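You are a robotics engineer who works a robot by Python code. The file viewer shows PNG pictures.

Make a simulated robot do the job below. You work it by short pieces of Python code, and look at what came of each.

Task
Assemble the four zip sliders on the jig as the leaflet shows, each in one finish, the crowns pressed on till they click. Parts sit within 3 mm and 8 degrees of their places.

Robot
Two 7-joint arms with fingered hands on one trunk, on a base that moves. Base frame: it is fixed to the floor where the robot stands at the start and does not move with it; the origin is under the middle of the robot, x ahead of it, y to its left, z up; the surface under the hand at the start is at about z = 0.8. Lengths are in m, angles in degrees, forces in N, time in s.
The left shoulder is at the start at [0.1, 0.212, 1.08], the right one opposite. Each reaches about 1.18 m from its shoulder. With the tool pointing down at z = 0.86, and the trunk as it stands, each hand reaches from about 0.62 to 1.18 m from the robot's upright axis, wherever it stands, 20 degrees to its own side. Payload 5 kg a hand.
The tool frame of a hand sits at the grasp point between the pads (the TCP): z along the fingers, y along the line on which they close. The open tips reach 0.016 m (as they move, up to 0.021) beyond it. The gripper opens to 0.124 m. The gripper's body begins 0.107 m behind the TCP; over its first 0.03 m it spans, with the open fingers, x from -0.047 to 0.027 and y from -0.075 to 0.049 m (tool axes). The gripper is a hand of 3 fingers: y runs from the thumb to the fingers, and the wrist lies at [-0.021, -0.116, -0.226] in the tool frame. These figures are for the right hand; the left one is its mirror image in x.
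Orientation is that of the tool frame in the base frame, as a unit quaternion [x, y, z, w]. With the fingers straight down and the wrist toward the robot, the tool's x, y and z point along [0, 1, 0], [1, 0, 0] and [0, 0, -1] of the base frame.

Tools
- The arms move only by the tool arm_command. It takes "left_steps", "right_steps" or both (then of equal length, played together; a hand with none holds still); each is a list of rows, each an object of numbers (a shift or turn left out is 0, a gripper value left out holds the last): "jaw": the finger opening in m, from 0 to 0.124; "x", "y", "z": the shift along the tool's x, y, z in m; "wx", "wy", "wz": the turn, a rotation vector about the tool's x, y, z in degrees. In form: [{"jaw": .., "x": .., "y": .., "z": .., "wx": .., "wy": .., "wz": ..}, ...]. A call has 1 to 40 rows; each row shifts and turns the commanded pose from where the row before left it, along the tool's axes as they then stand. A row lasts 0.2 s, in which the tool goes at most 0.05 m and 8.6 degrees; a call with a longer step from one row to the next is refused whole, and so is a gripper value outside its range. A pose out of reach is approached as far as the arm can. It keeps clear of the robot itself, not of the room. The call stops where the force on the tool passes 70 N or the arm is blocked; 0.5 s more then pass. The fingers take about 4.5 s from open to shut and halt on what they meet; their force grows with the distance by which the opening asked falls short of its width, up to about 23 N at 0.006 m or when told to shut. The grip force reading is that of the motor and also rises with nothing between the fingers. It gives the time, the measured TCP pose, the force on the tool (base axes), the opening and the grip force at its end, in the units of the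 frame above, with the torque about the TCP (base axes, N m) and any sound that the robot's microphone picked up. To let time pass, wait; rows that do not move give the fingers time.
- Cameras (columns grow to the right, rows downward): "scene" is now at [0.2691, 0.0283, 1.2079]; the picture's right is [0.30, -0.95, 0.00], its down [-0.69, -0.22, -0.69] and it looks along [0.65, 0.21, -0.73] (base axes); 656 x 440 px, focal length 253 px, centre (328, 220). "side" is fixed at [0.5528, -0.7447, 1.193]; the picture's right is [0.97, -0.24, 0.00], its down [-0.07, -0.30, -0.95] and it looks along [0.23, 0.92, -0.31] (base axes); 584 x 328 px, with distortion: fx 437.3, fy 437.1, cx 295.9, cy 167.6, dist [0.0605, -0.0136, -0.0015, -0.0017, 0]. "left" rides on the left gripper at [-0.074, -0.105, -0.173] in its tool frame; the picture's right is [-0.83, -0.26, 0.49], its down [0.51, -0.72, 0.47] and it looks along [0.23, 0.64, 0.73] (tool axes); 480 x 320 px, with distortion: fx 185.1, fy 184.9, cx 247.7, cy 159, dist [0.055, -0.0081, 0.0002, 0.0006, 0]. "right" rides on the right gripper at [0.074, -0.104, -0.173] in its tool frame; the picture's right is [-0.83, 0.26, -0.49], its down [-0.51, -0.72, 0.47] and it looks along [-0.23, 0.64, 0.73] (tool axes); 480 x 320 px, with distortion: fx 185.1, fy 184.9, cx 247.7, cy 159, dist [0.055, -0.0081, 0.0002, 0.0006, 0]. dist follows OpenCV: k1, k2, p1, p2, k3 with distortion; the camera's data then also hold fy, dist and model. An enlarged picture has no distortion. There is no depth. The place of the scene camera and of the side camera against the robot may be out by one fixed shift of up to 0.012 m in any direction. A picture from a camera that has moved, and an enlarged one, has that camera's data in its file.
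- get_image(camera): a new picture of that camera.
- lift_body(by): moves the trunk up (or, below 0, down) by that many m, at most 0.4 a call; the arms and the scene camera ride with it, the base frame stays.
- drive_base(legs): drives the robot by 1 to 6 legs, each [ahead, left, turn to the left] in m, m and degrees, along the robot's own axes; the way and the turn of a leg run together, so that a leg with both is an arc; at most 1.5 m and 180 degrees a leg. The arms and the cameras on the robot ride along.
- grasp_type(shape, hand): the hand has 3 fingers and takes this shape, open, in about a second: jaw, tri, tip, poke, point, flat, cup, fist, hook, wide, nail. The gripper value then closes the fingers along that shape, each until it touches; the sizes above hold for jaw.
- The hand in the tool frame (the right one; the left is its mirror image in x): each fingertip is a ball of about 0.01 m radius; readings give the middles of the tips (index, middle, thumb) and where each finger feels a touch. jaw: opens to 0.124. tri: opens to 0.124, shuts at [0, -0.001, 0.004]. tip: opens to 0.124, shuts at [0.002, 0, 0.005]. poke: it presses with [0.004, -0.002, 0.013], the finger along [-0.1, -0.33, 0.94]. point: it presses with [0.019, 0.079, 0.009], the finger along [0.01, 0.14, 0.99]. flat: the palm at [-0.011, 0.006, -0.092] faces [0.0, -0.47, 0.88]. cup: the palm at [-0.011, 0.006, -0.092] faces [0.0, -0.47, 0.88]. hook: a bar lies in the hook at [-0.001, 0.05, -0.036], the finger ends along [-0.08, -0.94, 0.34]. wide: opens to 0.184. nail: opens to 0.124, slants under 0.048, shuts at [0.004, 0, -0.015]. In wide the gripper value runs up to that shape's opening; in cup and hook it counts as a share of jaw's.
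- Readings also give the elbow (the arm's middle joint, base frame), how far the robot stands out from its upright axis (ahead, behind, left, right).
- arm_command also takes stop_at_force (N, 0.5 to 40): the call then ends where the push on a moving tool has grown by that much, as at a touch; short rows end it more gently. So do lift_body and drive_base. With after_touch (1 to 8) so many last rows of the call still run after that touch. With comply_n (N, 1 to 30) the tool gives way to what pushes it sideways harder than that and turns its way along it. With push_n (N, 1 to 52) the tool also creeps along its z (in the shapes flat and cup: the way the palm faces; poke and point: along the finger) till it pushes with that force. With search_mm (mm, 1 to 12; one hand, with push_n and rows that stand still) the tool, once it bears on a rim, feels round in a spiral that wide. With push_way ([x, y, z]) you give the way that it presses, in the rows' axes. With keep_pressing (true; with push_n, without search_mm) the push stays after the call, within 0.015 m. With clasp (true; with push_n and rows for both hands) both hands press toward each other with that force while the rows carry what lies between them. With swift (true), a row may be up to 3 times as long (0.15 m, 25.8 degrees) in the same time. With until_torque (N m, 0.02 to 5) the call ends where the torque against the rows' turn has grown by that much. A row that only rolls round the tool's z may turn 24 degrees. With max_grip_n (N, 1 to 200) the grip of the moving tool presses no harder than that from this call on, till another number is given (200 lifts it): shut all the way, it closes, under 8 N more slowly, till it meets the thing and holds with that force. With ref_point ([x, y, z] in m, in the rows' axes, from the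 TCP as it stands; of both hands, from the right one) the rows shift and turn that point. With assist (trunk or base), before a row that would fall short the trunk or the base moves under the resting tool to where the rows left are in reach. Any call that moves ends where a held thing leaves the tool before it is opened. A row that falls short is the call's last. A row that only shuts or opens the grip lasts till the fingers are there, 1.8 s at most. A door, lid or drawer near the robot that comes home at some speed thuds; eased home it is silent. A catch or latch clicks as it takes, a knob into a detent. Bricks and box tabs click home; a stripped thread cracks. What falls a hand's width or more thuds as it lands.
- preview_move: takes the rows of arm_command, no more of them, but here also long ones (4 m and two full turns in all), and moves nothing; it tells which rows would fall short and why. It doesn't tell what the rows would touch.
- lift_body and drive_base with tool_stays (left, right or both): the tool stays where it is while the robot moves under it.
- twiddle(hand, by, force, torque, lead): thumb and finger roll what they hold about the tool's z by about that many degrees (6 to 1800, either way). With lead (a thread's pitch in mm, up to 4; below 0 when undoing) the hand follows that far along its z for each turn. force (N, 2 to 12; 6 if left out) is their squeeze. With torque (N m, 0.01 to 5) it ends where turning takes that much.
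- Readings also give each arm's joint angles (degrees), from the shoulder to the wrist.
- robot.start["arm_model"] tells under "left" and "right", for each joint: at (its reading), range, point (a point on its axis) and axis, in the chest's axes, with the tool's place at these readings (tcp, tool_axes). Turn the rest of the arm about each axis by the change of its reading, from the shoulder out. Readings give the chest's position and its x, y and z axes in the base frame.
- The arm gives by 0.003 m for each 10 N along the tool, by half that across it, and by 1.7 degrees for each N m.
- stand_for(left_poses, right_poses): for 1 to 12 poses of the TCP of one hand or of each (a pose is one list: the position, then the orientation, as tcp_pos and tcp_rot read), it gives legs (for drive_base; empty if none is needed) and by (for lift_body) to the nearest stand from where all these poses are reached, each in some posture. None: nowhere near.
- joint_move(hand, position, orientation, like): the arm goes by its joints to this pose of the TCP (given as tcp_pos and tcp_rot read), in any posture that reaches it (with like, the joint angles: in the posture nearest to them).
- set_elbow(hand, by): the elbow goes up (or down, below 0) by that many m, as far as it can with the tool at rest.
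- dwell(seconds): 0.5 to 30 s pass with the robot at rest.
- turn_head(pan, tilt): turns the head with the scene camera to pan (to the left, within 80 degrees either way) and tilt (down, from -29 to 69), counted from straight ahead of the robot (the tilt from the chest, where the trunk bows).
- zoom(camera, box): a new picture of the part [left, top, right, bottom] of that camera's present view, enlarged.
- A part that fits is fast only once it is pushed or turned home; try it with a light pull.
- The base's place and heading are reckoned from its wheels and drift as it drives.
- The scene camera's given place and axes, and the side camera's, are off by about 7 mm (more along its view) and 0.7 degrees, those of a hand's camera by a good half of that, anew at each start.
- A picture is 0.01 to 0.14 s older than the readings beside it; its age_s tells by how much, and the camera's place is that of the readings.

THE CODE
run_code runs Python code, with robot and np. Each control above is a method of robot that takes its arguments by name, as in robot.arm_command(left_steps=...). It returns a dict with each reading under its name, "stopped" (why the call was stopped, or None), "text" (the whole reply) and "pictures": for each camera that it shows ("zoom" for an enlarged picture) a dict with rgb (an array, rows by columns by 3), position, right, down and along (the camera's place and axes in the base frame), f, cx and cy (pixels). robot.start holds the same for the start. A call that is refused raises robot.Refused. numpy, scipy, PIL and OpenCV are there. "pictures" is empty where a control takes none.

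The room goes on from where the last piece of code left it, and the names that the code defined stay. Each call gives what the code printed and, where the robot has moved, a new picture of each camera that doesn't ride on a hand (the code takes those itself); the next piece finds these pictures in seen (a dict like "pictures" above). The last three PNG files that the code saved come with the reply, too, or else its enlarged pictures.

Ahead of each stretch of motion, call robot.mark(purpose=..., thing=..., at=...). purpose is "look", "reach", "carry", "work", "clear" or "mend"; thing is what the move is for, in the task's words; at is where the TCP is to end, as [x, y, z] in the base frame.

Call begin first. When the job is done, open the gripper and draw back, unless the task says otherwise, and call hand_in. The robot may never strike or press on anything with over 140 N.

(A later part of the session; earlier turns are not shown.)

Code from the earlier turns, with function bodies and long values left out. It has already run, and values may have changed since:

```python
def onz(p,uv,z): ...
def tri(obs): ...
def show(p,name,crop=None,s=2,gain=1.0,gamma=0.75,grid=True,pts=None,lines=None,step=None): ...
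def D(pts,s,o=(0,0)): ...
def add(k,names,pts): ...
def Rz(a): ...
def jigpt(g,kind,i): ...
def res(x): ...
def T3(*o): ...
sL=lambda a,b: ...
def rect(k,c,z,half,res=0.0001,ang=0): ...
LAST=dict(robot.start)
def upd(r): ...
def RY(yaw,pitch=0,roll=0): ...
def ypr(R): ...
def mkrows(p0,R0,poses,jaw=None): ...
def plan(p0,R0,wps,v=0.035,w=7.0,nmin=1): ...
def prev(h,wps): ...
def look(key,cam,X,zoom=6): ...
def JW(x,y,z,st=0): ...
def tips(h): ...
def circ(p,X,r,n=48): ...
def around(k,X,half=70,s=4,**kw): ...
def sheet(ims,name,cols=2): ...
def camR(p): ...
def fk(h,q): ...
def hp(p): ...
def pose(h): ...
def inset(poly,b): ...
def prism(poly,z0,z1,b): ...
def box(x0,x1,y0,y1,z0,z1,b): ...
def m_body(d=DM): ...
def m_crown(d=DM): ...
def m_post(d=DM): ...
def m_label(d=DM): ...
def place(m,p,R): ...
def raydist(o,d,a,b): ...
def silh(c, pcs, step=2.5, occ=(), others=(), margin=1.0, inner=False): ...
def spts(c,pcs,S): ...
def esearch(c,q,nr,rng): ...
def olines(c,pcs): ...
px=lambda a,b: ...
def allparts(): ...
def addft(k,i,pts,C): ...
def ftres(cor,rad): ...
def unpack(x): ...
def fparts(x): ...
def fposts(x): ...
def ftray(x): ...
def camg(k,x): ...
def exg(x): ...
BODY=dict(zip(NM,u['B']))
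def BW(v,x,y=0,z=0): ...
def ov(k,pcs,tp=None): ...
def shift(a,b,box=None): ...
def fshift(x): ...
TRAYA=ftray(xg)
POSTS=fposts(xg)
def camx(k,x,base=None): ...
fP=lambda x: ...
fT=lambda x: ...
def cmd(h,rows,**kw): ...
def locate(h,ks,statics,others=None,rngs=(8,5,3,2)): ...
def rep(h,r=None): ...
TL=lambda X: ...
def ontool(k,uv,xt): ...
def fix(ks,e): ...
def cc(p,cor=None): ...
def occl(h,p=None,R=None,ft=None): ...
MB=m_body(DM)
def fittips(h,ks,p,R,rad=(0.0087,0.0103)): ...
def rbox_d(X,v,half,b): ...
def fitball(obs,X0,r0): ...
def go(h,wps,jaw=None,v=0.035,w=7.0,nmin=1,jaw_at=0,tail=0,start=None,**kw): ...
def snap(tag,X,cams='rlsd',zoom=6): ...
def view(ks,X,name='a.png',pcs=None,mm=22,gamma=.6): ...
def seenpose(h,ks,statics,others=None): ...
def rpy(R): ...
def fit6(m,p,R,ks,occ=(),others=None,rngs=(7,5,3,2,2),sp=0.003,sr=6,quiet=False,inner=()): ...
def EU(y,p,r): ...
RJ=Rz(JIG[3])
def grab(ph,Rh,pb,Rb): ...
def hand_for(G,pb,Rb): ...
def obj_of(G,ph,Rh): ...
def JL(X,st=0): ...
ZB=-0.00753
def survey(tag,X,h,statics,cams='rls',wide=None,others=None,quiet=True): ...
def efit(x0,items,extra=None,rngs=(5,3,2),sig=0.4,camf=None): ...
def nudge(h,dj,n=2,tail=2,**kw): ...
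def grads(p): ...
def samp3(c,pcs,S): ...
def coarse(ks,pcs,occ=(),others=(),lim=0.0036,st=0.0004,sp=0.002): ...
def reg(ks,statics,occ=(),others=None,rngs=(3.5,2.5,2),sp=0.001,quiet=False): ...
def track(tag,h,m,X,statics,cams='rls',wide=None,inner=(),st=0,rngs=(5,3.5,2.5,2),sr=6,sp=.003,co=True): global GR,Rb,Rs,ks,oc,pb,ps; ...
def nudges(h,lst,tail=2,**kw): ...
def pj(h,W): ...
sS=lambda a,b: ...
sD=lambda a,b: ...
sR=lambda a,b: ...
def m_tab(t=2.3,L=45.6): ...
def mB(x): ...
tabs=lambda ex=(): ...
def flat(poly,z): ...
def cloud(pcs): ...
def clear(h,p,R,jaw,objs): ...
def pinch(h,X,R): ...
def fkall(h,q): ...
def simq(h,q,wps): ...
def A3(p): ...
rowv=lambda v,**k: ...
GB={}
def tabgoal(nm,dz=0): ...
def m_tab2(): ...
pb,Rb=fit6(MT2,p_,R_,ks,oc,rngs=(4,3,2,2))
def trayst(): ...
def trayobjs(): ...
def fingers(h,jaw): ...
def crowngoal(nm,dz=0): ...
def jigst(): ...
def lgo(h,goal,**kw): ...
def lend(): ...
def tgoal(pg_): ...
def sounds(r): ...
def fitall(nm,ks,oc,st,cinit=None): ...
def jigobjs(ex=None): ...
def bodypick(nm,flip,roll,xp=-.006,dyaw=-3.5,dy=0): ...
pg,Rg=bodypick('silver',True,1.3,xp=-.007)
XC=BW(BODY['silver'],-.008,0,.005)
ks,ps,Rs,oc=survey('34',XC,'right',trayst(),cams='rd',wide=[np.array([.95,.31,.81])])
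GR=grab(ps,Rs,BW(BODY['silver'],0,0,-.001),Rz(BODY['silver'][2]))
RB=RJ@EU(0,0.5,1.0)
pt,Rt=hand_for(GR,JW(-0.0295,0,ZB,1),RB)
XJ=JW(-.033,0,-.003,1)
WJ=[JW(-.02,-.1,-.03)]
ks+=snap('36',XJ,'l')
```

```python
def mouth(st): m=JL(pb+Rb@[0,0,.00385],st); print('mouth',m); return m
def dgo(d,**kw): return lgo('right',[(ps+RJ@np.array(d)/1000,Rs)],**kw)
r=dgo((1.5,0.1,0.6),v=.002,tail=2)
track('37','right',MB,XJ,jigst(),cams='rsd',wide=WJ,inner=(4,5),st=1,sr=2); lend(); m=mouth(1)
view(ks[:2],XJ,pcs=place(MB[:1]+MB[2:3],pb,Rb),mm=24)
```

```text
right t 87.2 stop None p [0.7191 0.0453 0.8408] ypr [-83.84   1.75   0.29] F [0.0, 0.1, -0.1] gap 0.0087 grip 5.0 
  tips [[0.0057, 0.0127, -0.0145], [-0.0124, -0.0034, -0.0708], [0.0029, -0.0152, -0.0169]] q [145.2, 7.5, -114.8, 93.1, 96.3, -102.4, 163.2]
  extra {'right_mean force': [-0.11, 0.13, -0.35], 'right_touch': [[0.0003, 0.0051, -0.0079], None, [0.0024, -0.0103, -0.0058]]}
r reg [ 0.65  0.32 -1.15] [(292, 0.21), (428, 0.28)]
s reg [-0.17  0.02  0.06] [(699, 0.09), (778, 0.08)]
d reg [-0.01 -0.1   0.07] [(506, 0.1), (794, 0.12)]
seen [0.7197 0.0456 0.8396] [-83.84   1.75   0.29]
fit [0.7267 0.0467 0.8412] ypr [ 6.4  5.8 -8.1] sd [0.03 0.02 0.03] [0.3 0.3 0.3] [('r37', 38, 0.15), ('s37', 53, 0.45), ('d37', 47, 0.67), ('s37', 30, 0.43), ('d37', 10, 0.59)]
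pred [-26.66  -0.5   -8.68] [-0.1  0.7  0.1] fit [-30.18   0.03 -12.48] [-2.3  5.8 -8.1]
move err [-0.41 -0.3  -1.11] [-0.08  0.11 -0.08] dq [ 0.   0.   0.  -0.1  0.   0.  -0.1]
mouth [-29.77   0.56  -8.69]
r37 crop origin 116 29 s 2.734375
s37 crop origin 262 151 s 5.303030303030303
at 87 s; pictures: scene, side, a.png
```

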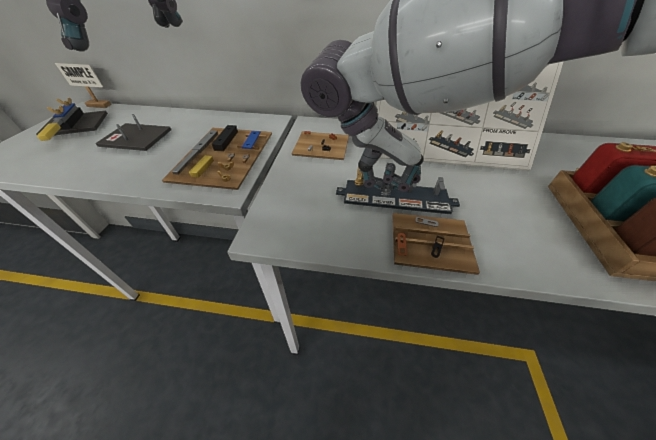

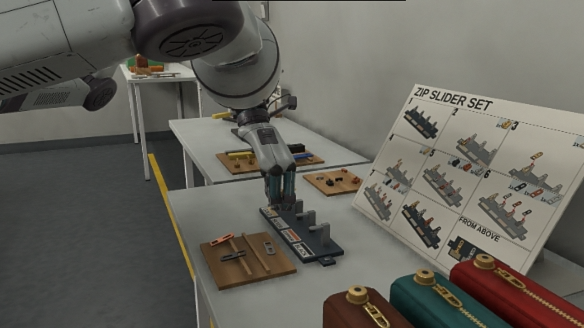

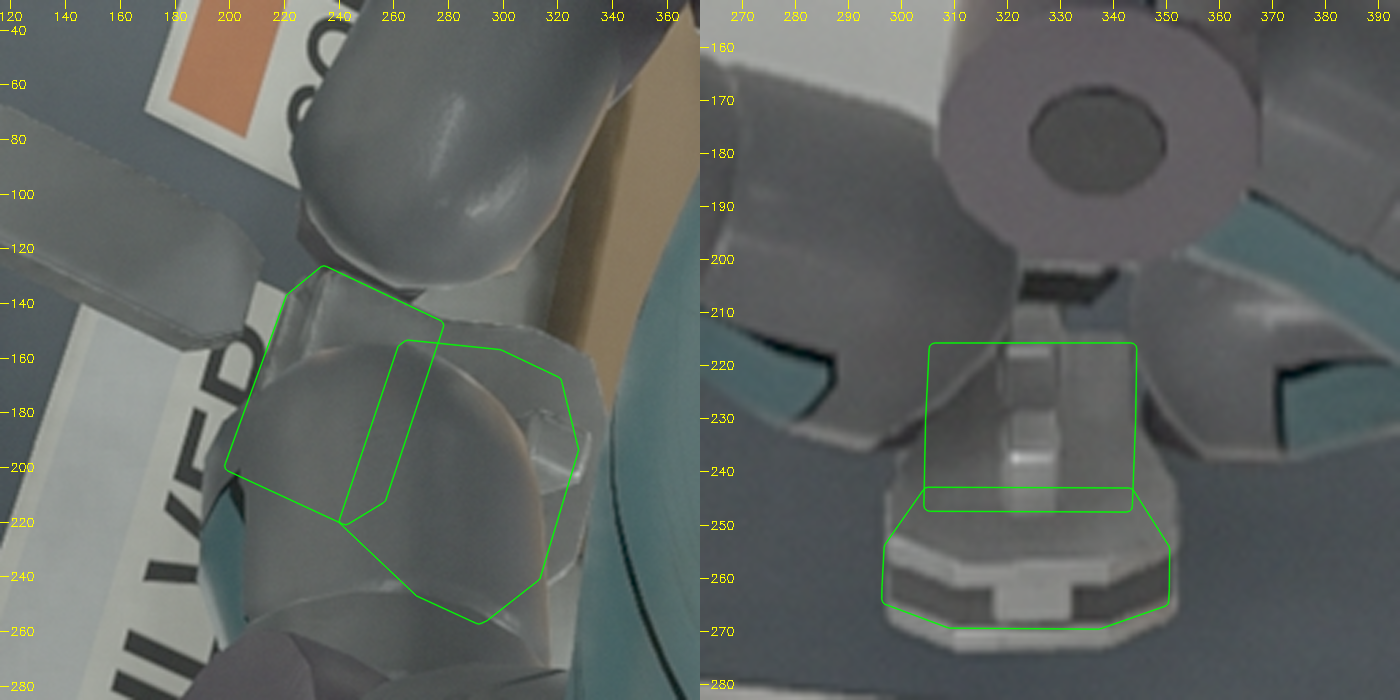

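```python
def occ_more(h,p,R):
    m=1 if h=='right' else -1; W=lambda v:p+R@(np.array(v)*[m,1,1])
    return [(W([0,.02,-.1]),W([-.01,-.07,-.17]),.045)]
look('l37','left',XJ); look('l37w','left',JW(-.036,-.15,-.042)); oc2=oc+occ_more('right',ps,Rs); reg(['l37','l37w'],[POSTS[i] for i in(2,5,8,11)],oc2,place(MB,pb,Rb))
ks=['r37','s37','d37','l37']
best=[]
for e in((-2,5,-8),(0,0,-5),(0,0,-10),(-3,-3,-6)):
    R_=RJ@EU(*e); p_=JW(-.0305,0,-.013,1); p_=p_+coarse(ks,place(MB,p_,R_),oc2)
    p_,R_=fit6(MB,p_,R_,ks,oc2,inner=(4,5),rngs=(5,4,3,2,2),quiet=True); print(JL(p_,1),rpy(RJ.T@R_).round(1),efit.info); best.append((np.mean([a[2] for a in efit.info[:4]]),p_,R_))
_,pb,Rb=min(best,key=lambda a:a[0]); mouth(1); print(TL(pb),[(Rb.T@(ps+Rs@np.array(t)-pb)*1000).round(1) for t in LAST['right_touch'] if t])
view(ks,XJ-[0,0,.004],pcs=place(MB[:1]+MB[2:],pb,Rb),mm=24); view(ks,XJ-[0,0,.004],'b.png',mm=24)
```

```text
reg [ 0.82  0.46 -1.91] [('l37', 235, 0.09), ('l37w', 147, 0.12)]
[-30.27  -0.21 -12.7 ] [-2.8  6.7 -9.5] [('r37', 39, 0.16), ('s37', 54, 0.44), ('d37', 49, 0.61), ('l37', 61, 0.65), ('s37', 26, 0.49), ('d37', 10, 0.45), ('l37', 15, 1.31)]
[-29.78  -0.01 -11.05] [ -0.4  -2.  -10.1] [('r37', 37, 0.3), ('s37', 60, 0.2), ('d37', 56, 0.5), ('l37', 59, 0.23), ('s37', 27, 0.73), ('d37', 22, 0.82), ('l37', 21, 0.8)]
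[-29.78  -0.01 -11.05] [ -0.4  -2.  -10.1] [('r37', 37, 0.3), ('s37', 60, 0.2), ('d37', 56, 0.5), ('l37', 59, 0.23), ('s37', 27, 0.72), ('d37', 22, 0.76), ('l37', 21, 0.81)]
[-29.78  -0.01 -11.04] [ -0.4  -2.  -10.1] [('r37', 36, 0.34), ('s37', 61, 0.2), ('d37', 55, 0.5), ('l37', 60, 0.26), ('s37', 27, 0.72), ('d37', 21, 0.81), ('l37', 19, 0.81)]
mouth [-29.91   0.67  -7.26]
[ 7.5 -0.3 -2.7] [array([-7.4, -6. ,  4.2]), array([-4.7,  9.4,  4.9])]
r37 crop origin 108 38 s 2.7777777777777777
s37 crop origin 260 160 s 5.303030303030303
d37 crop origin 221 103 s 4.929577464788732
l37 crop origin 183 103 s 5.555555555555555
r37 crop origin 108 38 s 2.7777777777777777
s37 crop origin 260 160 s 5.303030303030303
d37 crop origin 221 103 s 4.929577464788732
l37 crop origin 183 103 s 5.555555555555555
at 87 s; pictures: a.png, b.png
```

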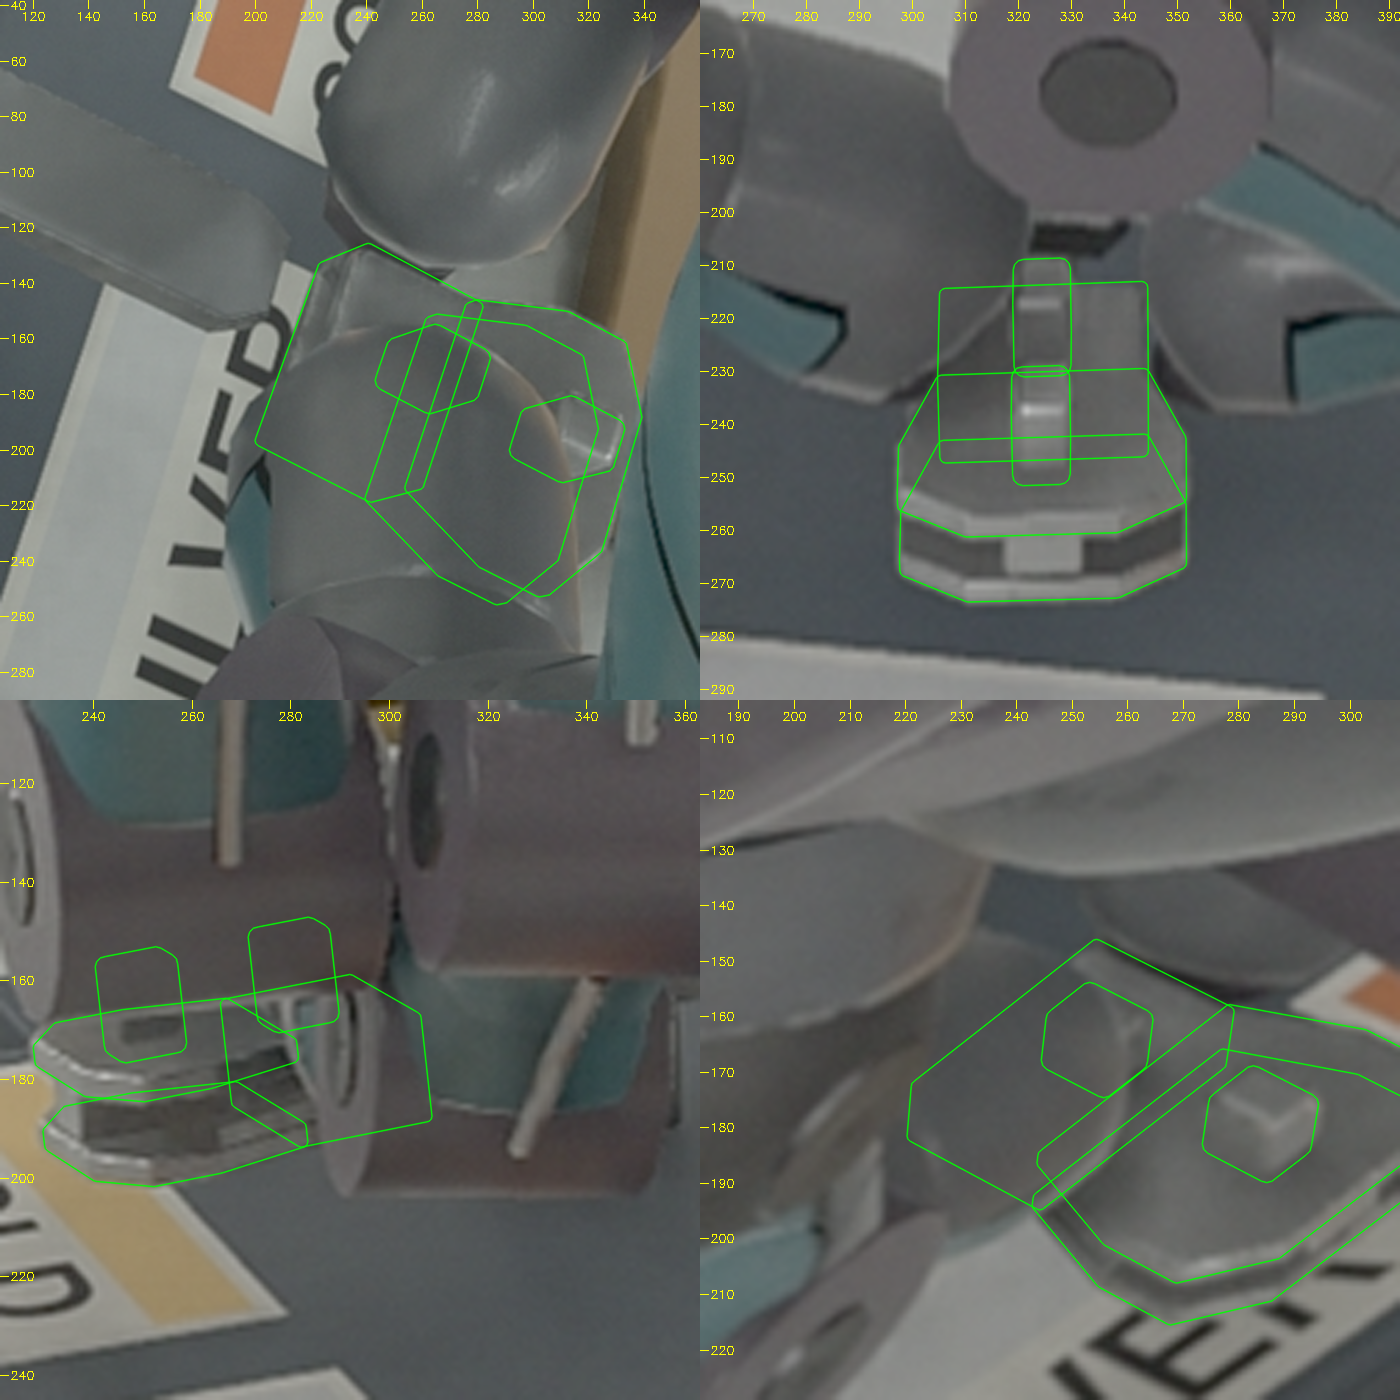

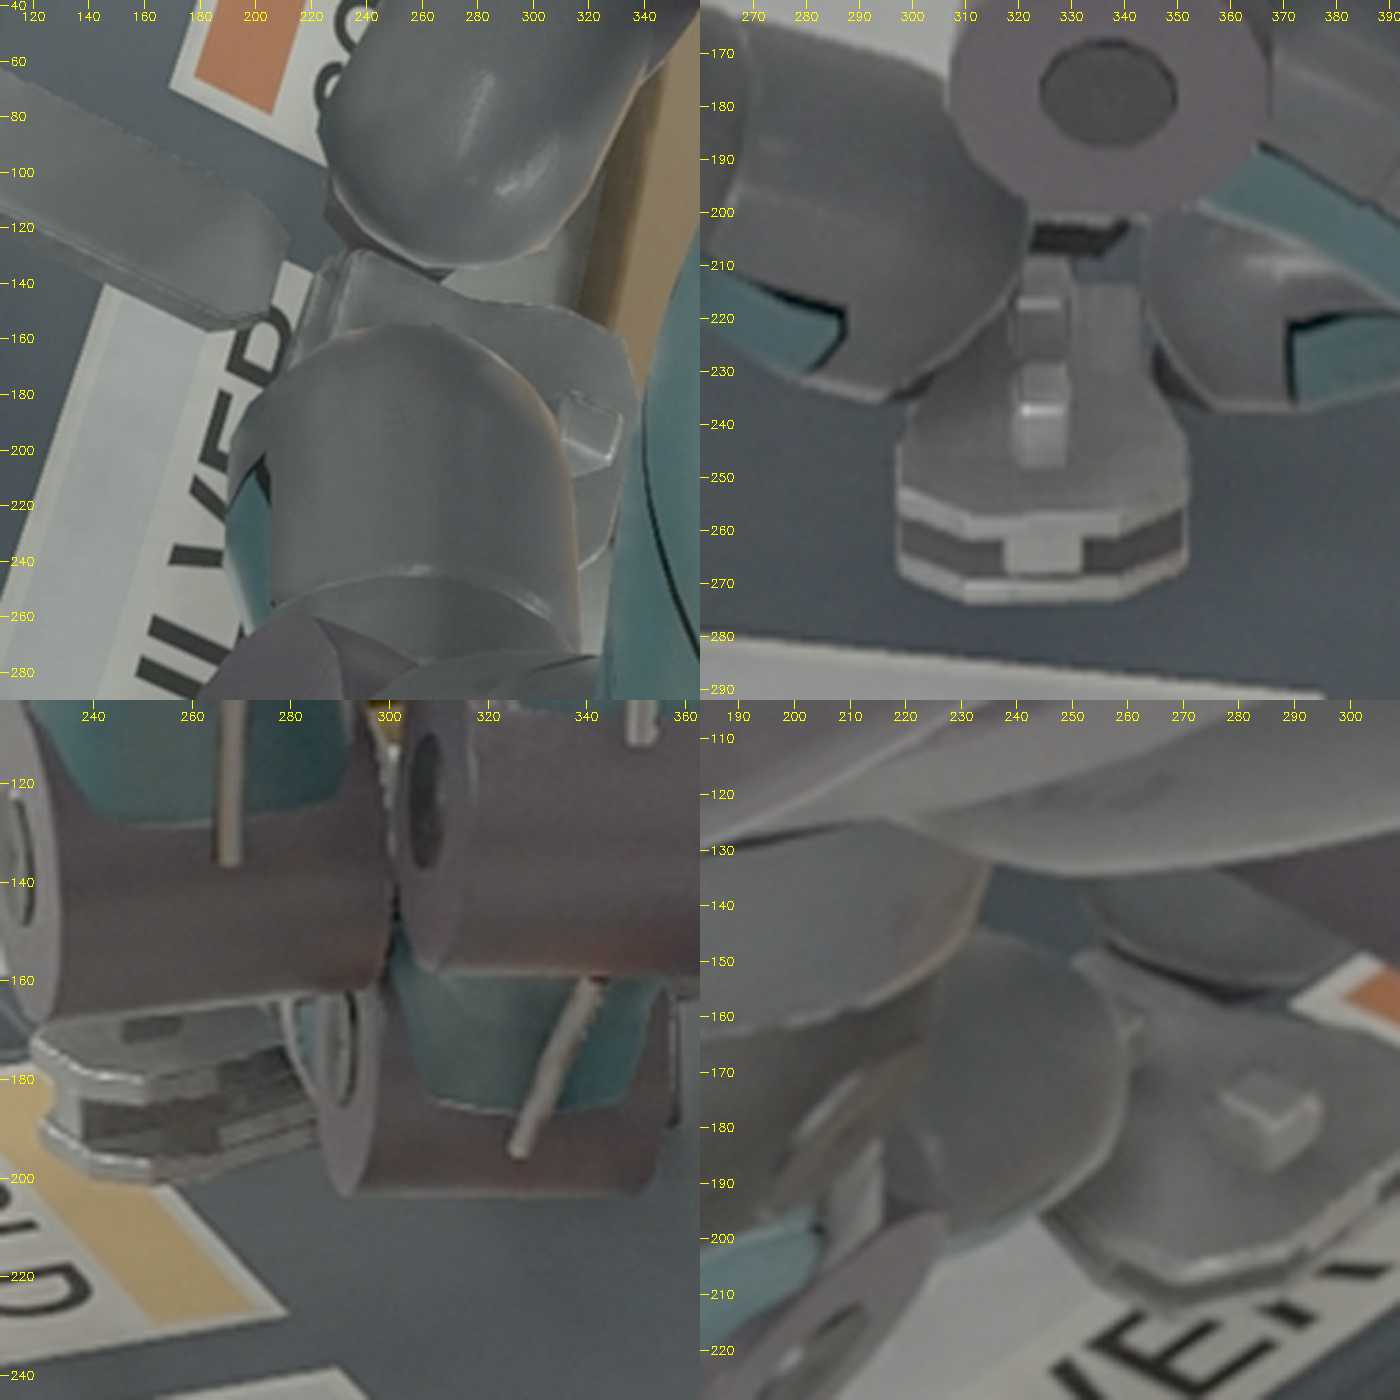

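```python
GR=grab(ps,Rs,pb,Rb)
for x_ in(-.027,-.018,-.008): print(x_,clear('right',*hand_for(GR,JW(x_,0,ZB,1),RJ),.007,jigobjs()))
print('open',clear('right',*hand_for(GR,JW(-.008,0,ZB,1),RJ),.018,jigobjs()))
r=lgo('right',[hand_for(GR,JW(-.0275,0,ZB,1),RJ)],v=.003,w=3,tail=1)
track('38','right',MB,XJ,jigst(),cams='rsd',wide=WJ,inner=(4,5),st=1,sr=3); lend(); m=mouth(1)
view(ks,XJ,pcs=place(MB[:1]+MB[2:],pb,Rb),mm=24)
```

```text
-0.027 {'post1:i1': np.float64(4.6), 'post1:t1': np.float64(4.6)}
-0.018 {'post1:i1': np.float64(2.2), 'post1:t1': np.float64(2.3)}
-0.008 {'post1:i1': np.float64(2.1), 'post1:t1': np.float64(2.3)}
open {}
right t 88.4 stop None p [0.7213 0.0455 0.8459] ypr [-83.47  -0.81  10.13] F [-0.1, 0.8, -0.2] gap 0.0071 grip 5.8 
  tips [[0.0057, 0.0127, -0.0145], [-0.0124, -0.0034, -0.0708], [0.0029, -0.0152, -0.0169]] q [143.8, 12.8, -111.0, 94.1, 97.7, -97.8, 159.4]
  extra {'right_touch': [[0.0, 0.0047, -0.0068], None, [0.0018, -0.0104, -0.0069]]}
r reg [ 0.69  0.98 -1.73] [(288, 0.14), (378, 0.11)]
s reg [-0.08  0.    0.07] [(770, 0.1), (858, 0.09)]
d reg [-0.01 -0.12  0.08] [(492, 0.09), (775, 0.12)]
seen [0.7219 0.0465 0.8441] [-83.47  -0.81  10.13]
fit [0.7293 0.0476 0.8461] ypr [9.4 0.7 3.5] sd [0.02 0.02 0.04] [0.3 0.4 0.2] [('r38', 37, 0.18), ('s38', 61, 0.19), ('d38', 42, 0.15), ('s38', 29, 0.38), ('d38', 8, 1.21)]
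pred [-27.37   0.12  -6.88] [ 0.   0.1 -0.2] fit [-27.53   0.46  -7.53] [0.7 0.7 3.5]
move err [0.13 0.11 0.67] [-0.19  0.15  0.01] dq [-1.4  5.3  3.8  1.   1.4  4.6 -3.8]
mouth [-27.48   0.22  -3.69]
r38 crop origin 124 29 s 2.7777777777777777
s38 crop origin 262 151 s 5.303030303030303
d38 crop origin 221 92 s 4.929577464788732
at 88 s; pictures: scene, side, a.png
```

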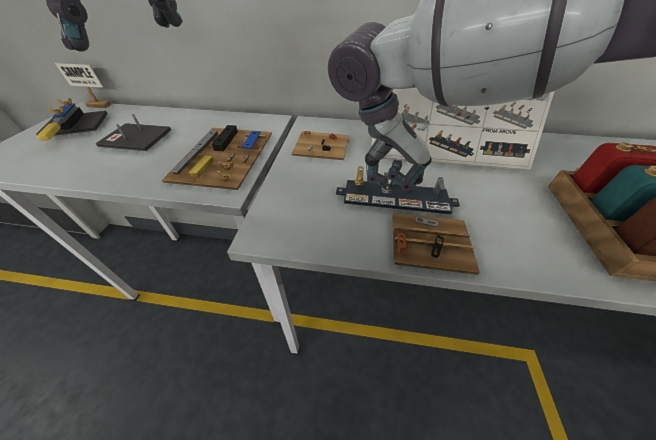

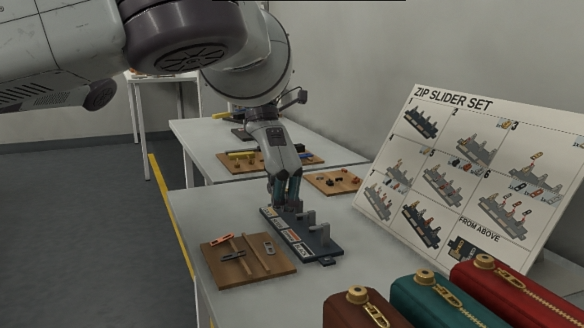

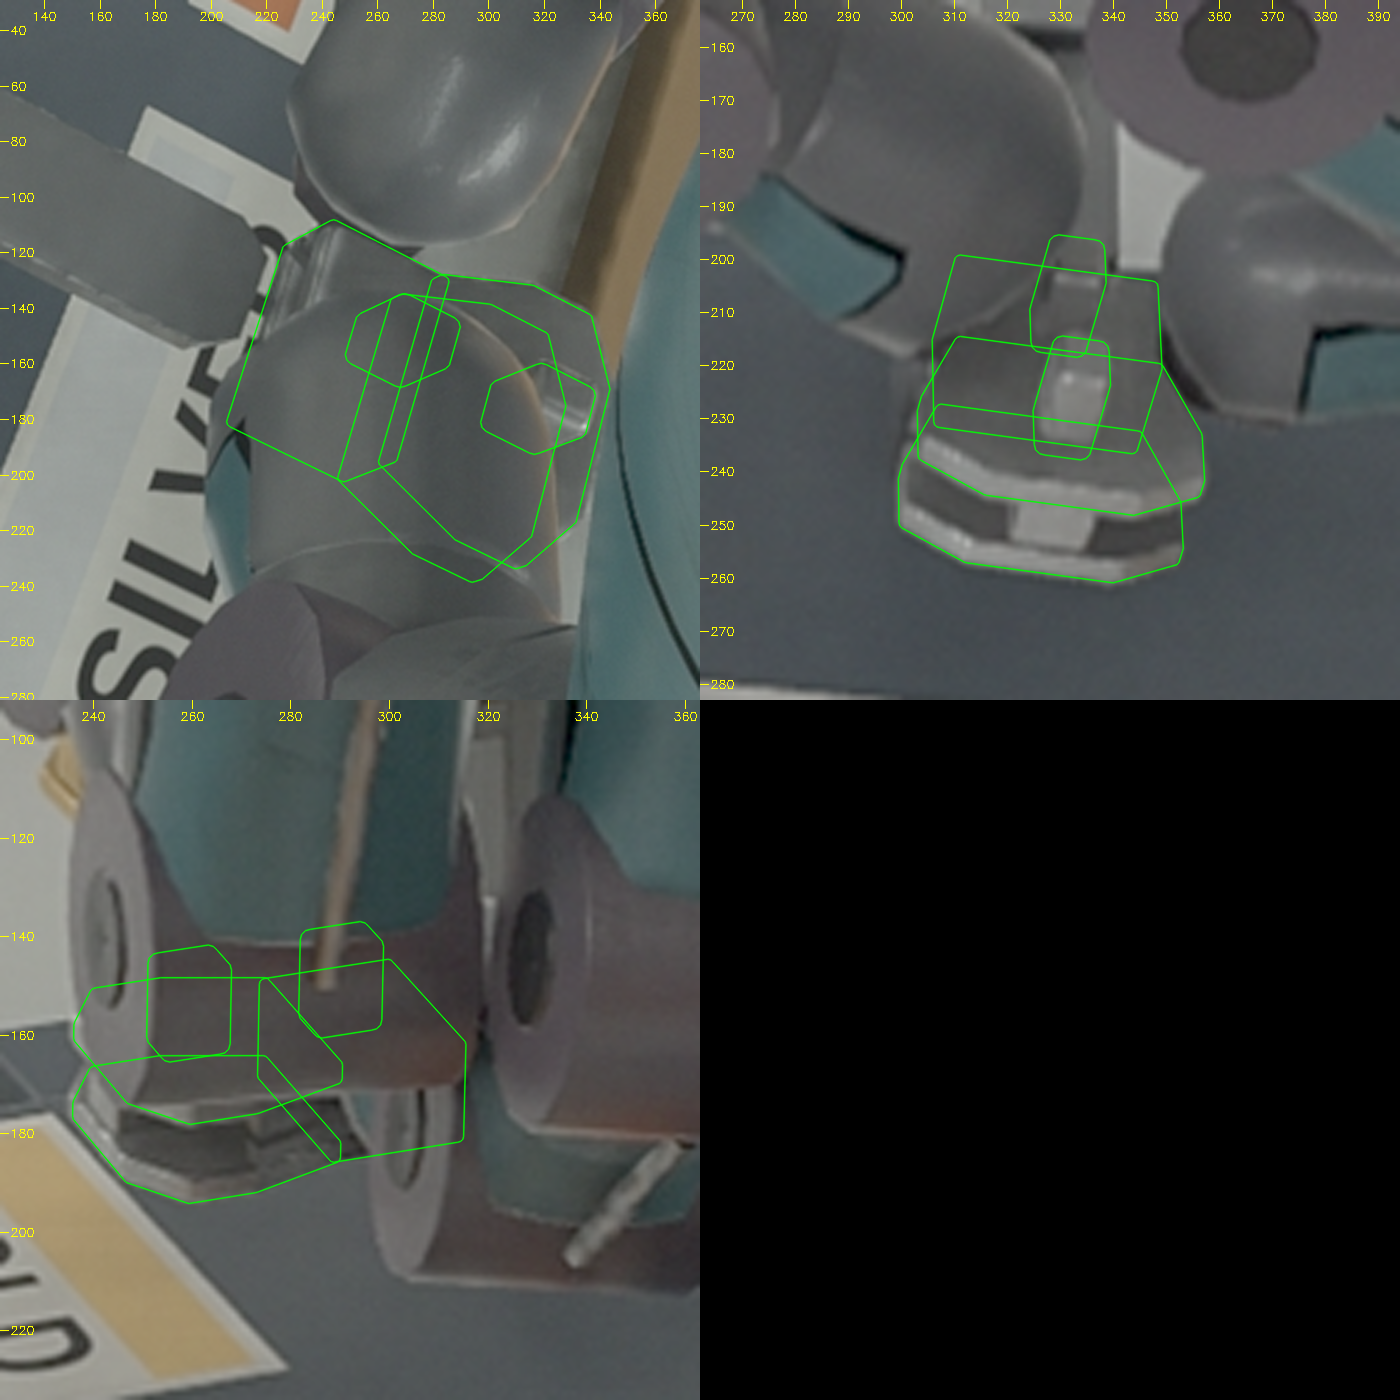

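```python
robot.mark(purpose='work',thing='silver slider body',at=A3(hand_for(GR,JW(-.008,0,ZB,1),RJ)[0]))
RB=RJ@EU(.7,.7,1.0)
r=lgo('right',[hand_for(GR,JW(-.026,0.0001,ZB+.0001,1),RB),hand_for(GR,JW(-.0235,0.0001,ZB+.0001,1),RB)],v=.0012,w=3,tail=2,stop_at_force=2.5)
track('39','right',MB,XJ,jigst(),cams='rsd',wide=WJ,inner=(4,5),st=1,sr=3); lend(); m=mouth(1)
view(ks[:2],XJ,mm=24)
```

```text
right t 89.7 stop None p [0.7242 0.0478 0.8446] ypr [-83.36  -0.39   7.85] F [-0.7, 0.2, 1.1] gap 0.0073 grip 6.1 
  tips [[0.006, 0.0119, -0.0153], [-0.0124, -0.0034, -0.0708], [0.0027, -0.014, -0.0172]] q [144.4, 11.2, -112.4, 93.0, 97.7, -98.5, 159.4]
  extra {'right_mean force': [-0.32, -0.03, -0.22], 'right_touch': [[0.0008, 0.0057, -0.0076], None, [0.0021, -0.0108, -0.0079]]}
r reg [ 1.45 -0.45 -0.34] [(263, 0.13), (358, 0.15)]
s reg [-0.04  0.06  0.  ] [(767, 0.09), (850, 0.09)]
d reg [-0.   -0.1   0.07] [(502, 0.09), (786, 0.12)]
seen [0.7257 0.0473 0.8443] [-83.36  -0.39   7.85]
fit [0.7329 0.0489 0.8468] ypr [ 9.4 -0.   3.2] sd [0.04 0.03 0.04] [0.3 0.4 0.3] [('r39', 32, 0.18), ('s39', 55, 0.19), ('d39', 44, 0.22), ('s39', 22, 0.38), ('d39', 14, 0.67)]
pred [-23.75   0.76  -7.32] [0.7 0.4 1.2] fit [-23.73   1.22  -6.85] [ 0.6 -0.   3.2]
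move err [-0.23  0.67  0.07] [ 0.23 -0.35 -0.02] dq [ 0.6 -1.6 -1.4 -1.1  0.  -0.7  0. ]
mouth [-23.73   1.01  -3.  ]
r39 crop origin 118 42 s 2.8
s39 crop origin 262 152 s 5.303030303030303
at 90 s; pictures: scene, side, a.png
```

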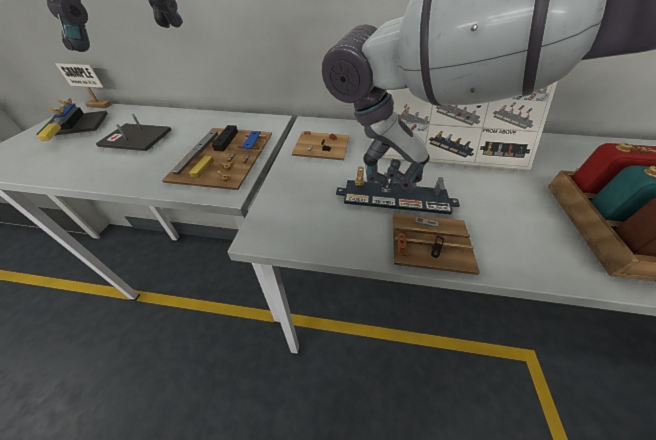

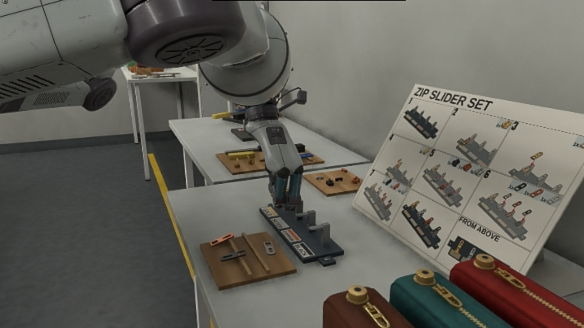

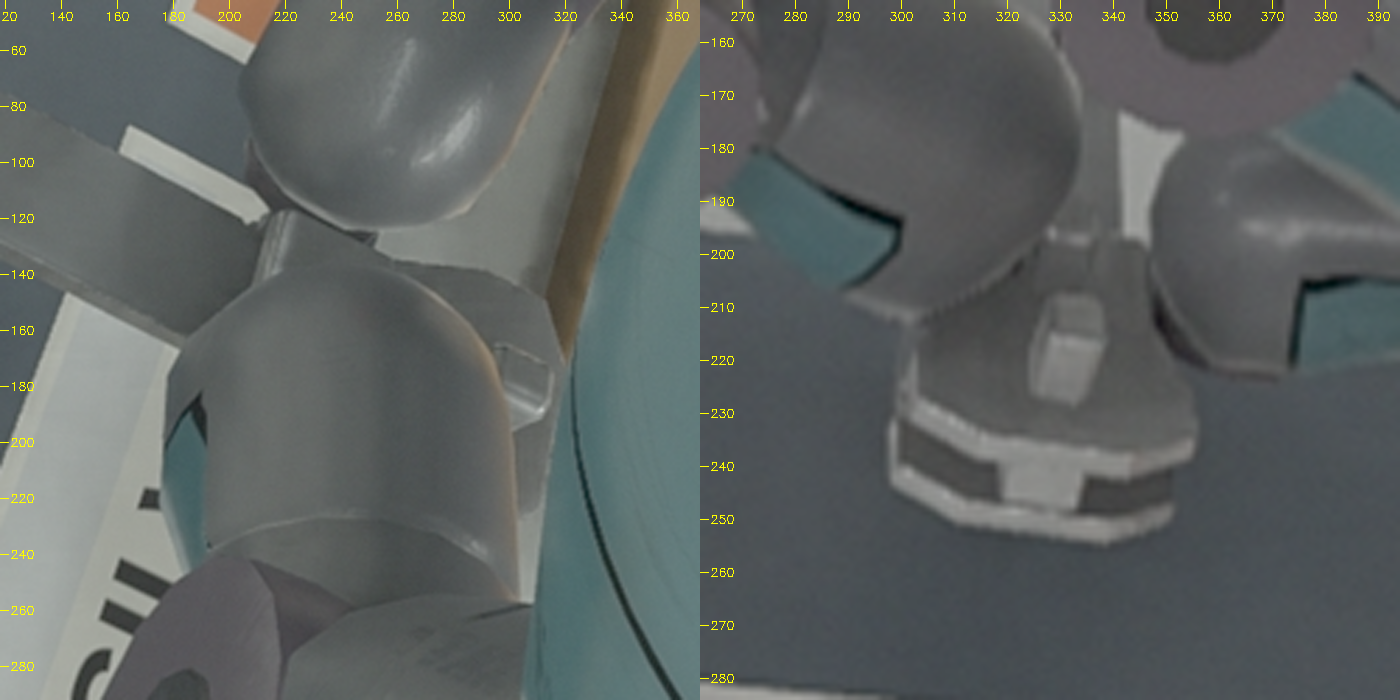

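```python
print(XJ,WJ)
track('40','right',MB,XJ,jigst(),cams='rsd',wide=WJ,inner=(4,5),st=1); mouth(1)
view(ks,pb+Rb@[0,0,.004],'a.png',pcs=place(MB,pb,Rb),mm=30)
```

```text
[0.7239 0.0463 0.8506] [array([0.7429, 0.0087, 0.8236])]
r reg [ 1.45 -0.45 -0.34] [(263, 0.13), (358, 0.14)]
s reg [-0.04  0.06  0.  ] [(767, 0.09), (847, 0.09)]
d reg [-0.   -0.1   0.07] [(501, 0.09), (782, 0.12)]
seen [0.7257 0.0473 0.8443] [-83.36  -0.39   7.85]
fit [0.7329 0.0489 0.8468] ypr [ 9.4 -0.1  3.4] sd [0.04 0.03 0.04] [0.3 0.4 0.3] [('r40', 30, 0.16), ('s40', 55, 0.16), ('d40', 43, 0.26), ('s40', 21, 0.4), ('d40', 8, 0.66)]
pred [-23.73   1.22  -6.85] [ 0.6 -0.   3.2] fit [-23.71   1.24  -6.82] [ 0.6 -0.1  3.4]
mouth [-23.71   1.02  -2.97]
r40 crop origin 42 0 s 2.20125786163522
s40 crop origin 244 121 s 4.320987654320987
d40 crop origin 228 68 s 3.932584269662921
at 90 s; pictures: a.png
```

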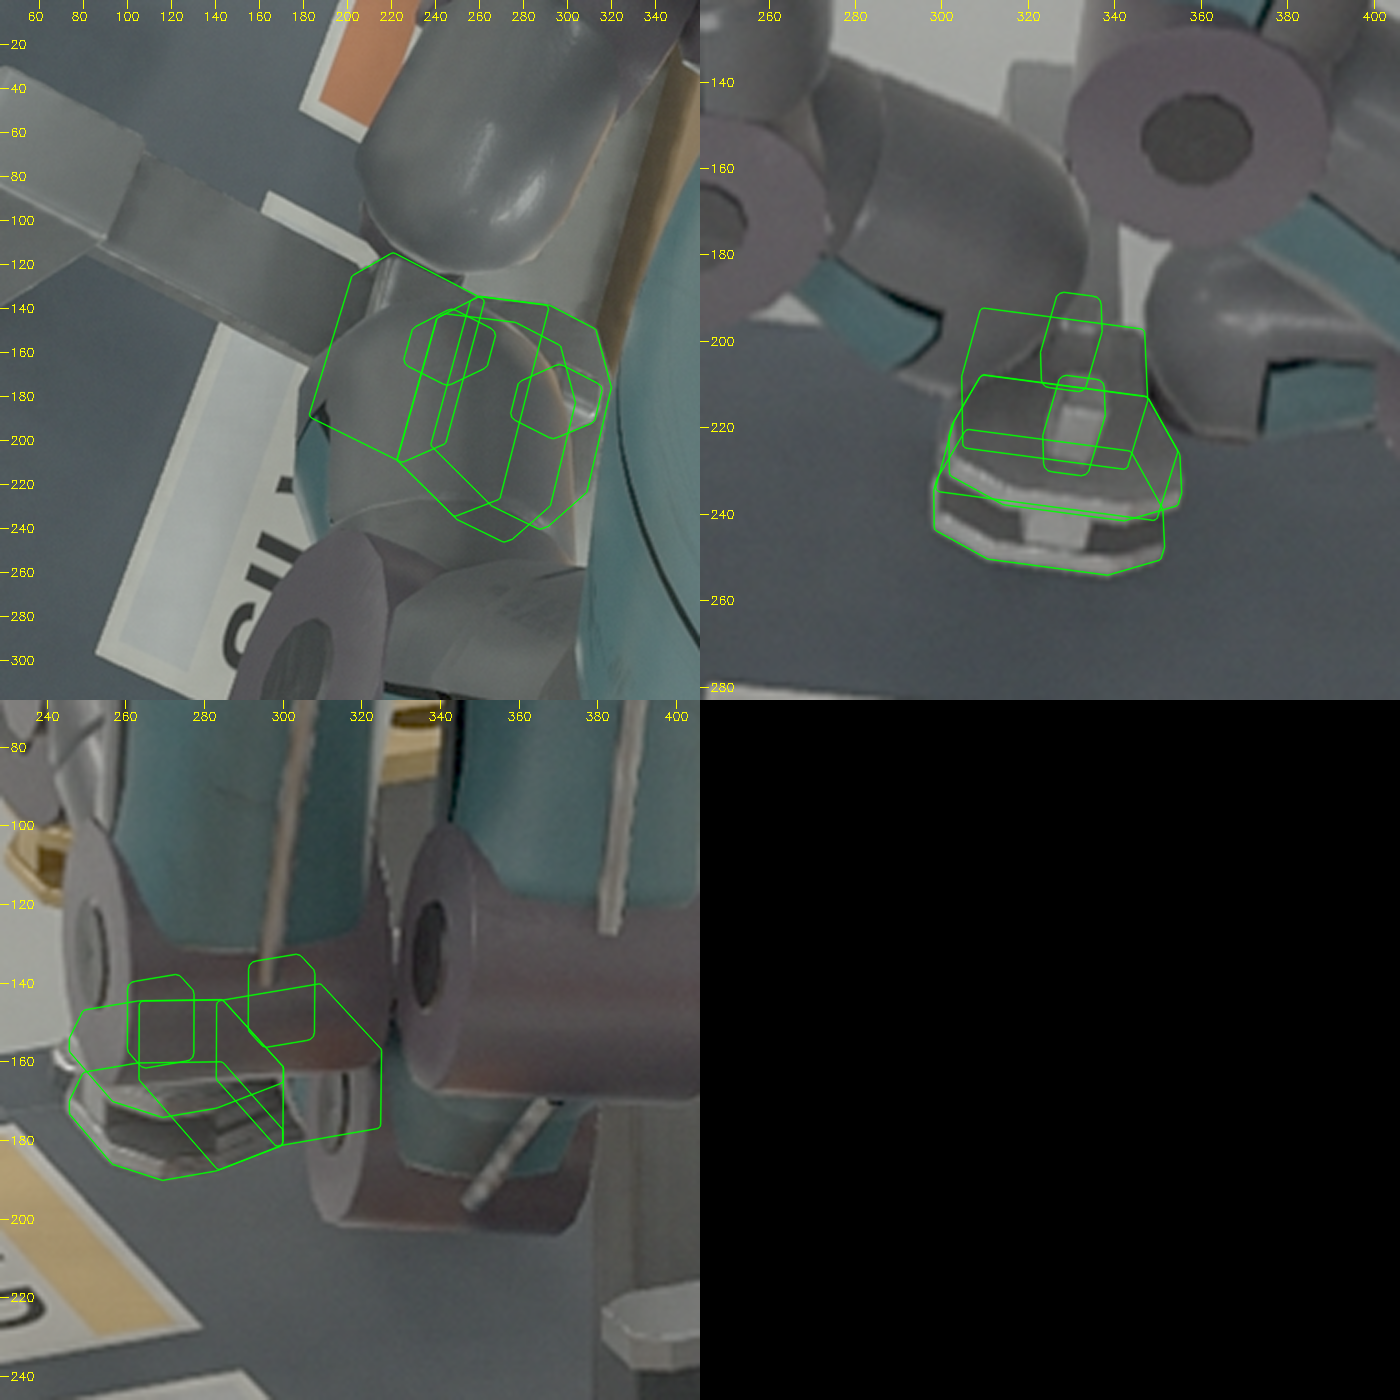

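```python
robot.mark(purpose='work',thing='silver slider body',at=A3(ps+RJ@np.array([16,-.8,-.4])/1000))
r=nudges('right',[(1.5,-.4,-.2),(2,-.3,-.2),(2.5,-.1,0),(3,0,0),(3,0,0),(2.5,0,0),(1.7,0,0)],tail=2,stop_at_force=4); sounds(r)
XJ=JW(-.018,0,-.002,1)
track('41','right',MB,XJ,jigst(),cams='rsd',wide=WJ,inner=(4,5),st=1); mouth(1)
view(ks,pb+Rb@[-.008,0,.004],'a.png',pcs=place(MB,pb,Rb),mm=30)
```

```text
right t 91.9 stop stopped in row 8 (right hand): the force on the tool changed by as much as was asked; the commanded pose now lies on the row's line, as far along as the tool got p [0.741  0.0491 0.8434] ypr [-83.36  -0.24   7.77] F [0.4, 0.0, -0.1] gap 0.0067 grip 6.2 
  tips [[0.006, 0.0119, -0.0153], [-0.0124, -0.0034, -0.0708], [0.0016, -0.0141, -0.0166]] q [143.8, 10.5, -112.4, 90.2, 97.0, -98.6, 157.5]
  extra {'right_touch': [[-0.0005, 0.0056, -0.0066], None, [-0.0009, -0.0101, -0.0067]]}
  text: ["stopped in row 8 (right hand): the force on the tool changed by as much as was asked; the commanded pose now lies on the row's line, as far along as the tool got"]
r reg [ 0.89 -0.27 -0.1 ] [(195, 0.2), (223, 0.21)]
s reg [-0.01  0.06  0.04] [(802, 0.1), (886, 0.09)]
d reg [ 0.02  0.03 -0.03] [(508, 0.13), (788, 0.13)]
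seen [0.7419 0.0488 0.8433] [-83.36  -0.24   7.77]
fit [0.7463 0.0501 0.8463] ypr [7.2 0.3 3. ] sd [0.04 0.02 0.03] [0.3 0.3 0.2] [('r41', 18, 0.77), ('s41', 58, 0.22), ('d41', 48, 0.17), ('s41', 22, 0.5), ('d41', 20, 0.71)]
pred [-7.46  0.29 -7.75] [ 0.6 -0.3  3.3] fit [-10.28   0.35  -7.36] [-1.5  0.3  3. ]
mouth [-10.26   0.15  -3.52]
r41 crop origin 86 6 s 2.229299363057325
s41 crop origin 245 143 s 4.320987654320987
d41 crop origin 203 81 s 3.977272727272727
at 92 s; pictures: scene, side, a.png
```

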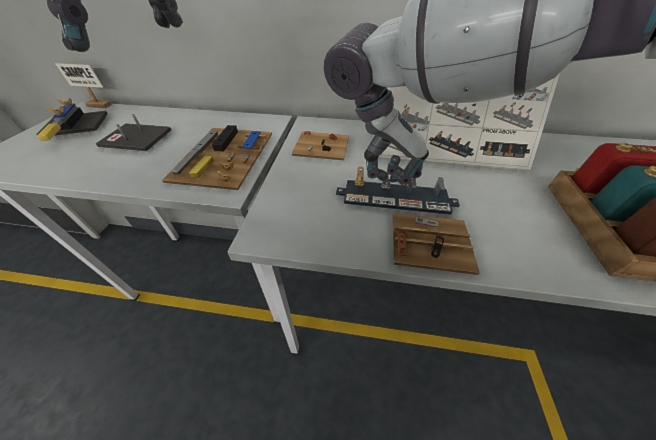

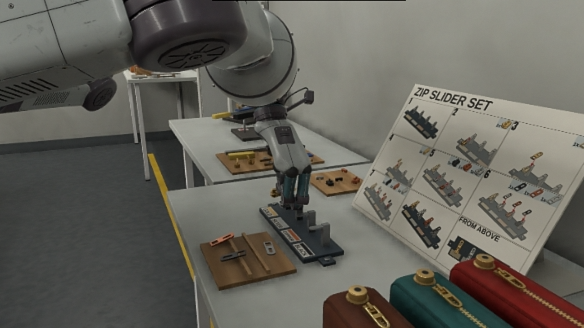

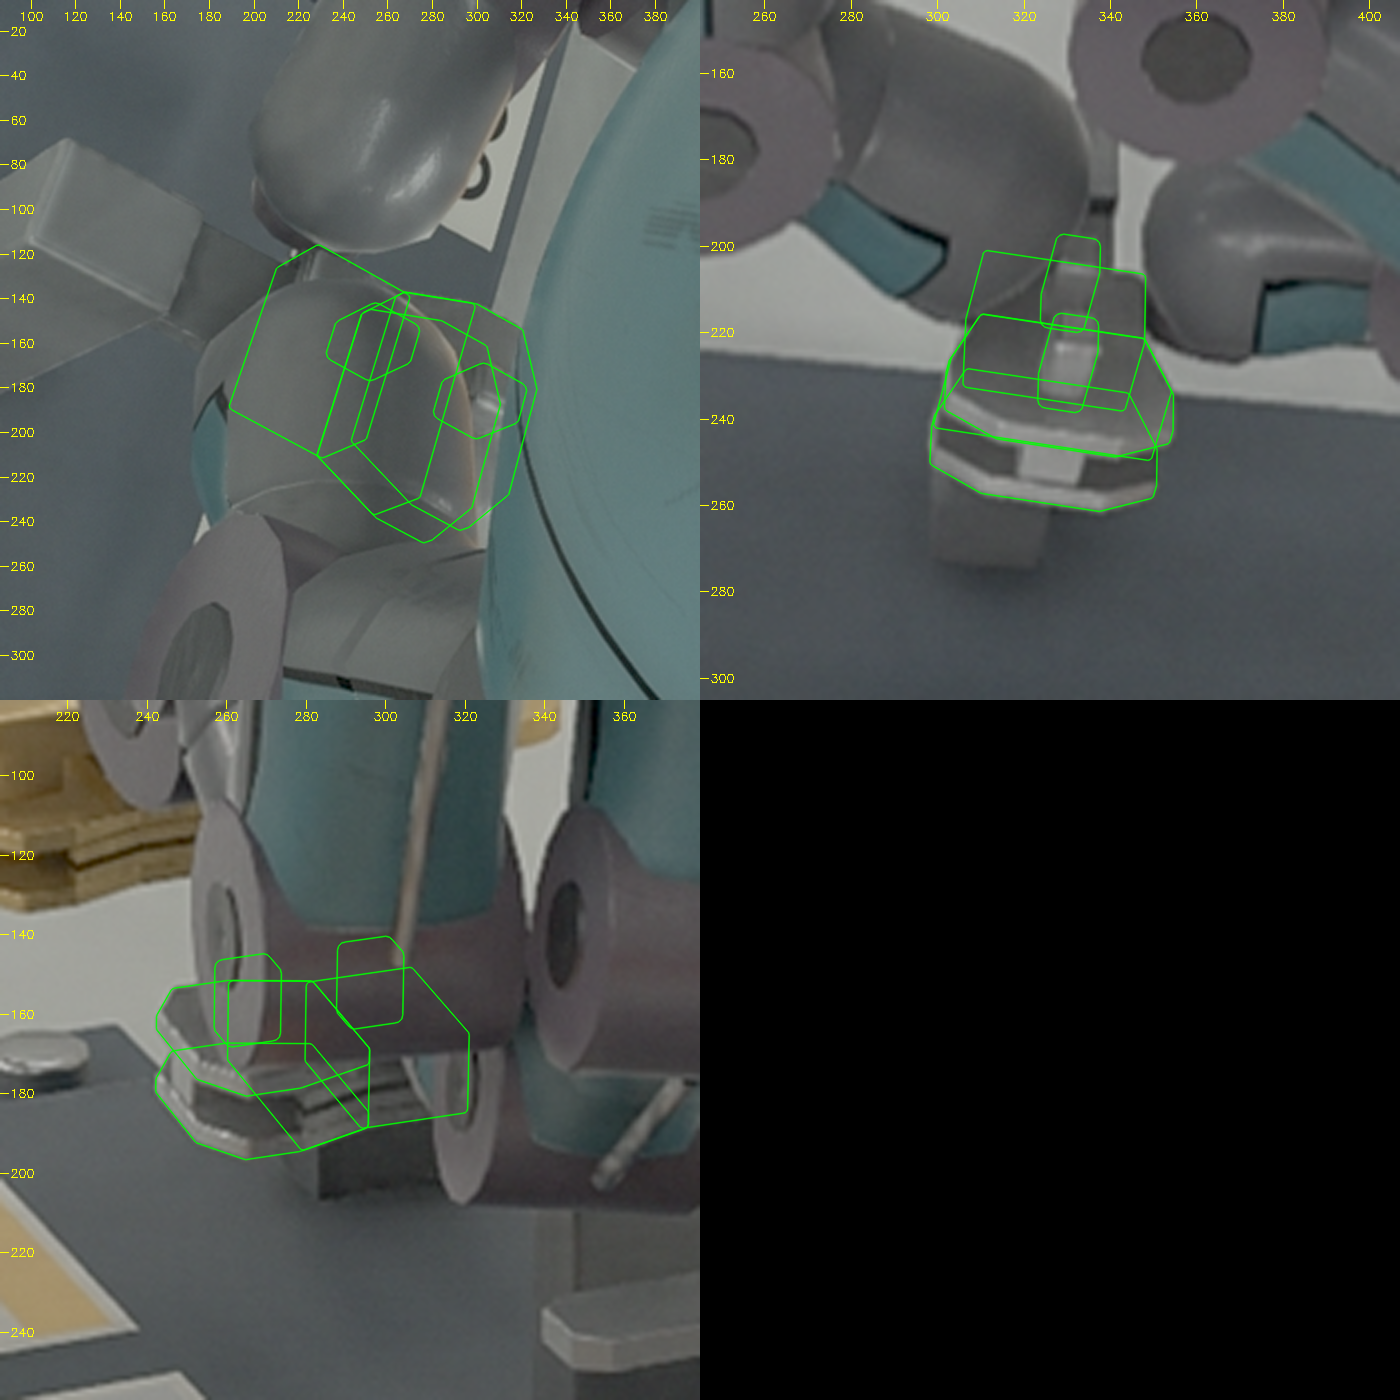

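```python
track('42','right',MB,XJ,jigst(),cams='rsdl',wide=WJ,inner=(4,5),st=1); mouth(1)
ims=[]
X=JW(-.008,0,0,1)
for k in ['r40','r42','l42','s42']:
    c=cc(k); Xk=X if k!='r40' else JW(-.0237,0,0,1)
    hh=int(np.clip(16/1000*c['f']/((Xk-c['position'])@c['along']),20,160))
    ims.append(around(k,Xk,hh,s=700/(2*hh),lines=olines(c,POSTS[3:6]) if k!='r40' else None,gamma=.7))
sheet(ims,'a.png')
view(['l42'],pb+Rb@[-.008,0,.004],'b.png',pcs=place(MB,pb,Rb),mm=30)
```

```text
r reg [ 0.88 -0.28 -0.11] [(199, 0.2), (225, 0.19)]
s reg [-0.01  0.06  0.04] [(801, 0.11), (882, 0.09)]
d reg [ 0.02  0.03 -0.03] [(506, 0.13), (790, 0.13)]
l reg [ 0.73  0.48 -1.92] [(518, 0.14), (509, 0.1)]
seen [0.7419 0.0488 0.8433] [-83.36  -0.24   7.77]
fit [0.7463 0.0501 0.8461] ypr [7.3 0.6 2.5] sd [0.03 0.02 0.03] [0.2 0.2 0.2] [('r42', 19, 0.95), ('s42', 59, 0.23), ('d42', 49, 0.24), ('l42', 67, 0.22), ('s42', 23, 0.35), ('d42', 20, 0.63), ('l42', 22, 0.31)]
pred [-10.29   0.34  -7.37] [-1.5  0.3  3. ] fit [-10.32   0.36  -7.5 ] [-1.5  0.6  2.5]
mouth [-10.28   0.2   -3.65]
r40 crop origin 124 58 s 4.117647058823529
r42 crop origin 120 56 s 4.069767441860465
l42 crop origin 185 102 s 8.75
s42 crop origin 286 157 s 8.13953488372093
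l42 crop origin 171 83 s 4.545454545454546
at 92 s; pictures: a.png, b.png
```

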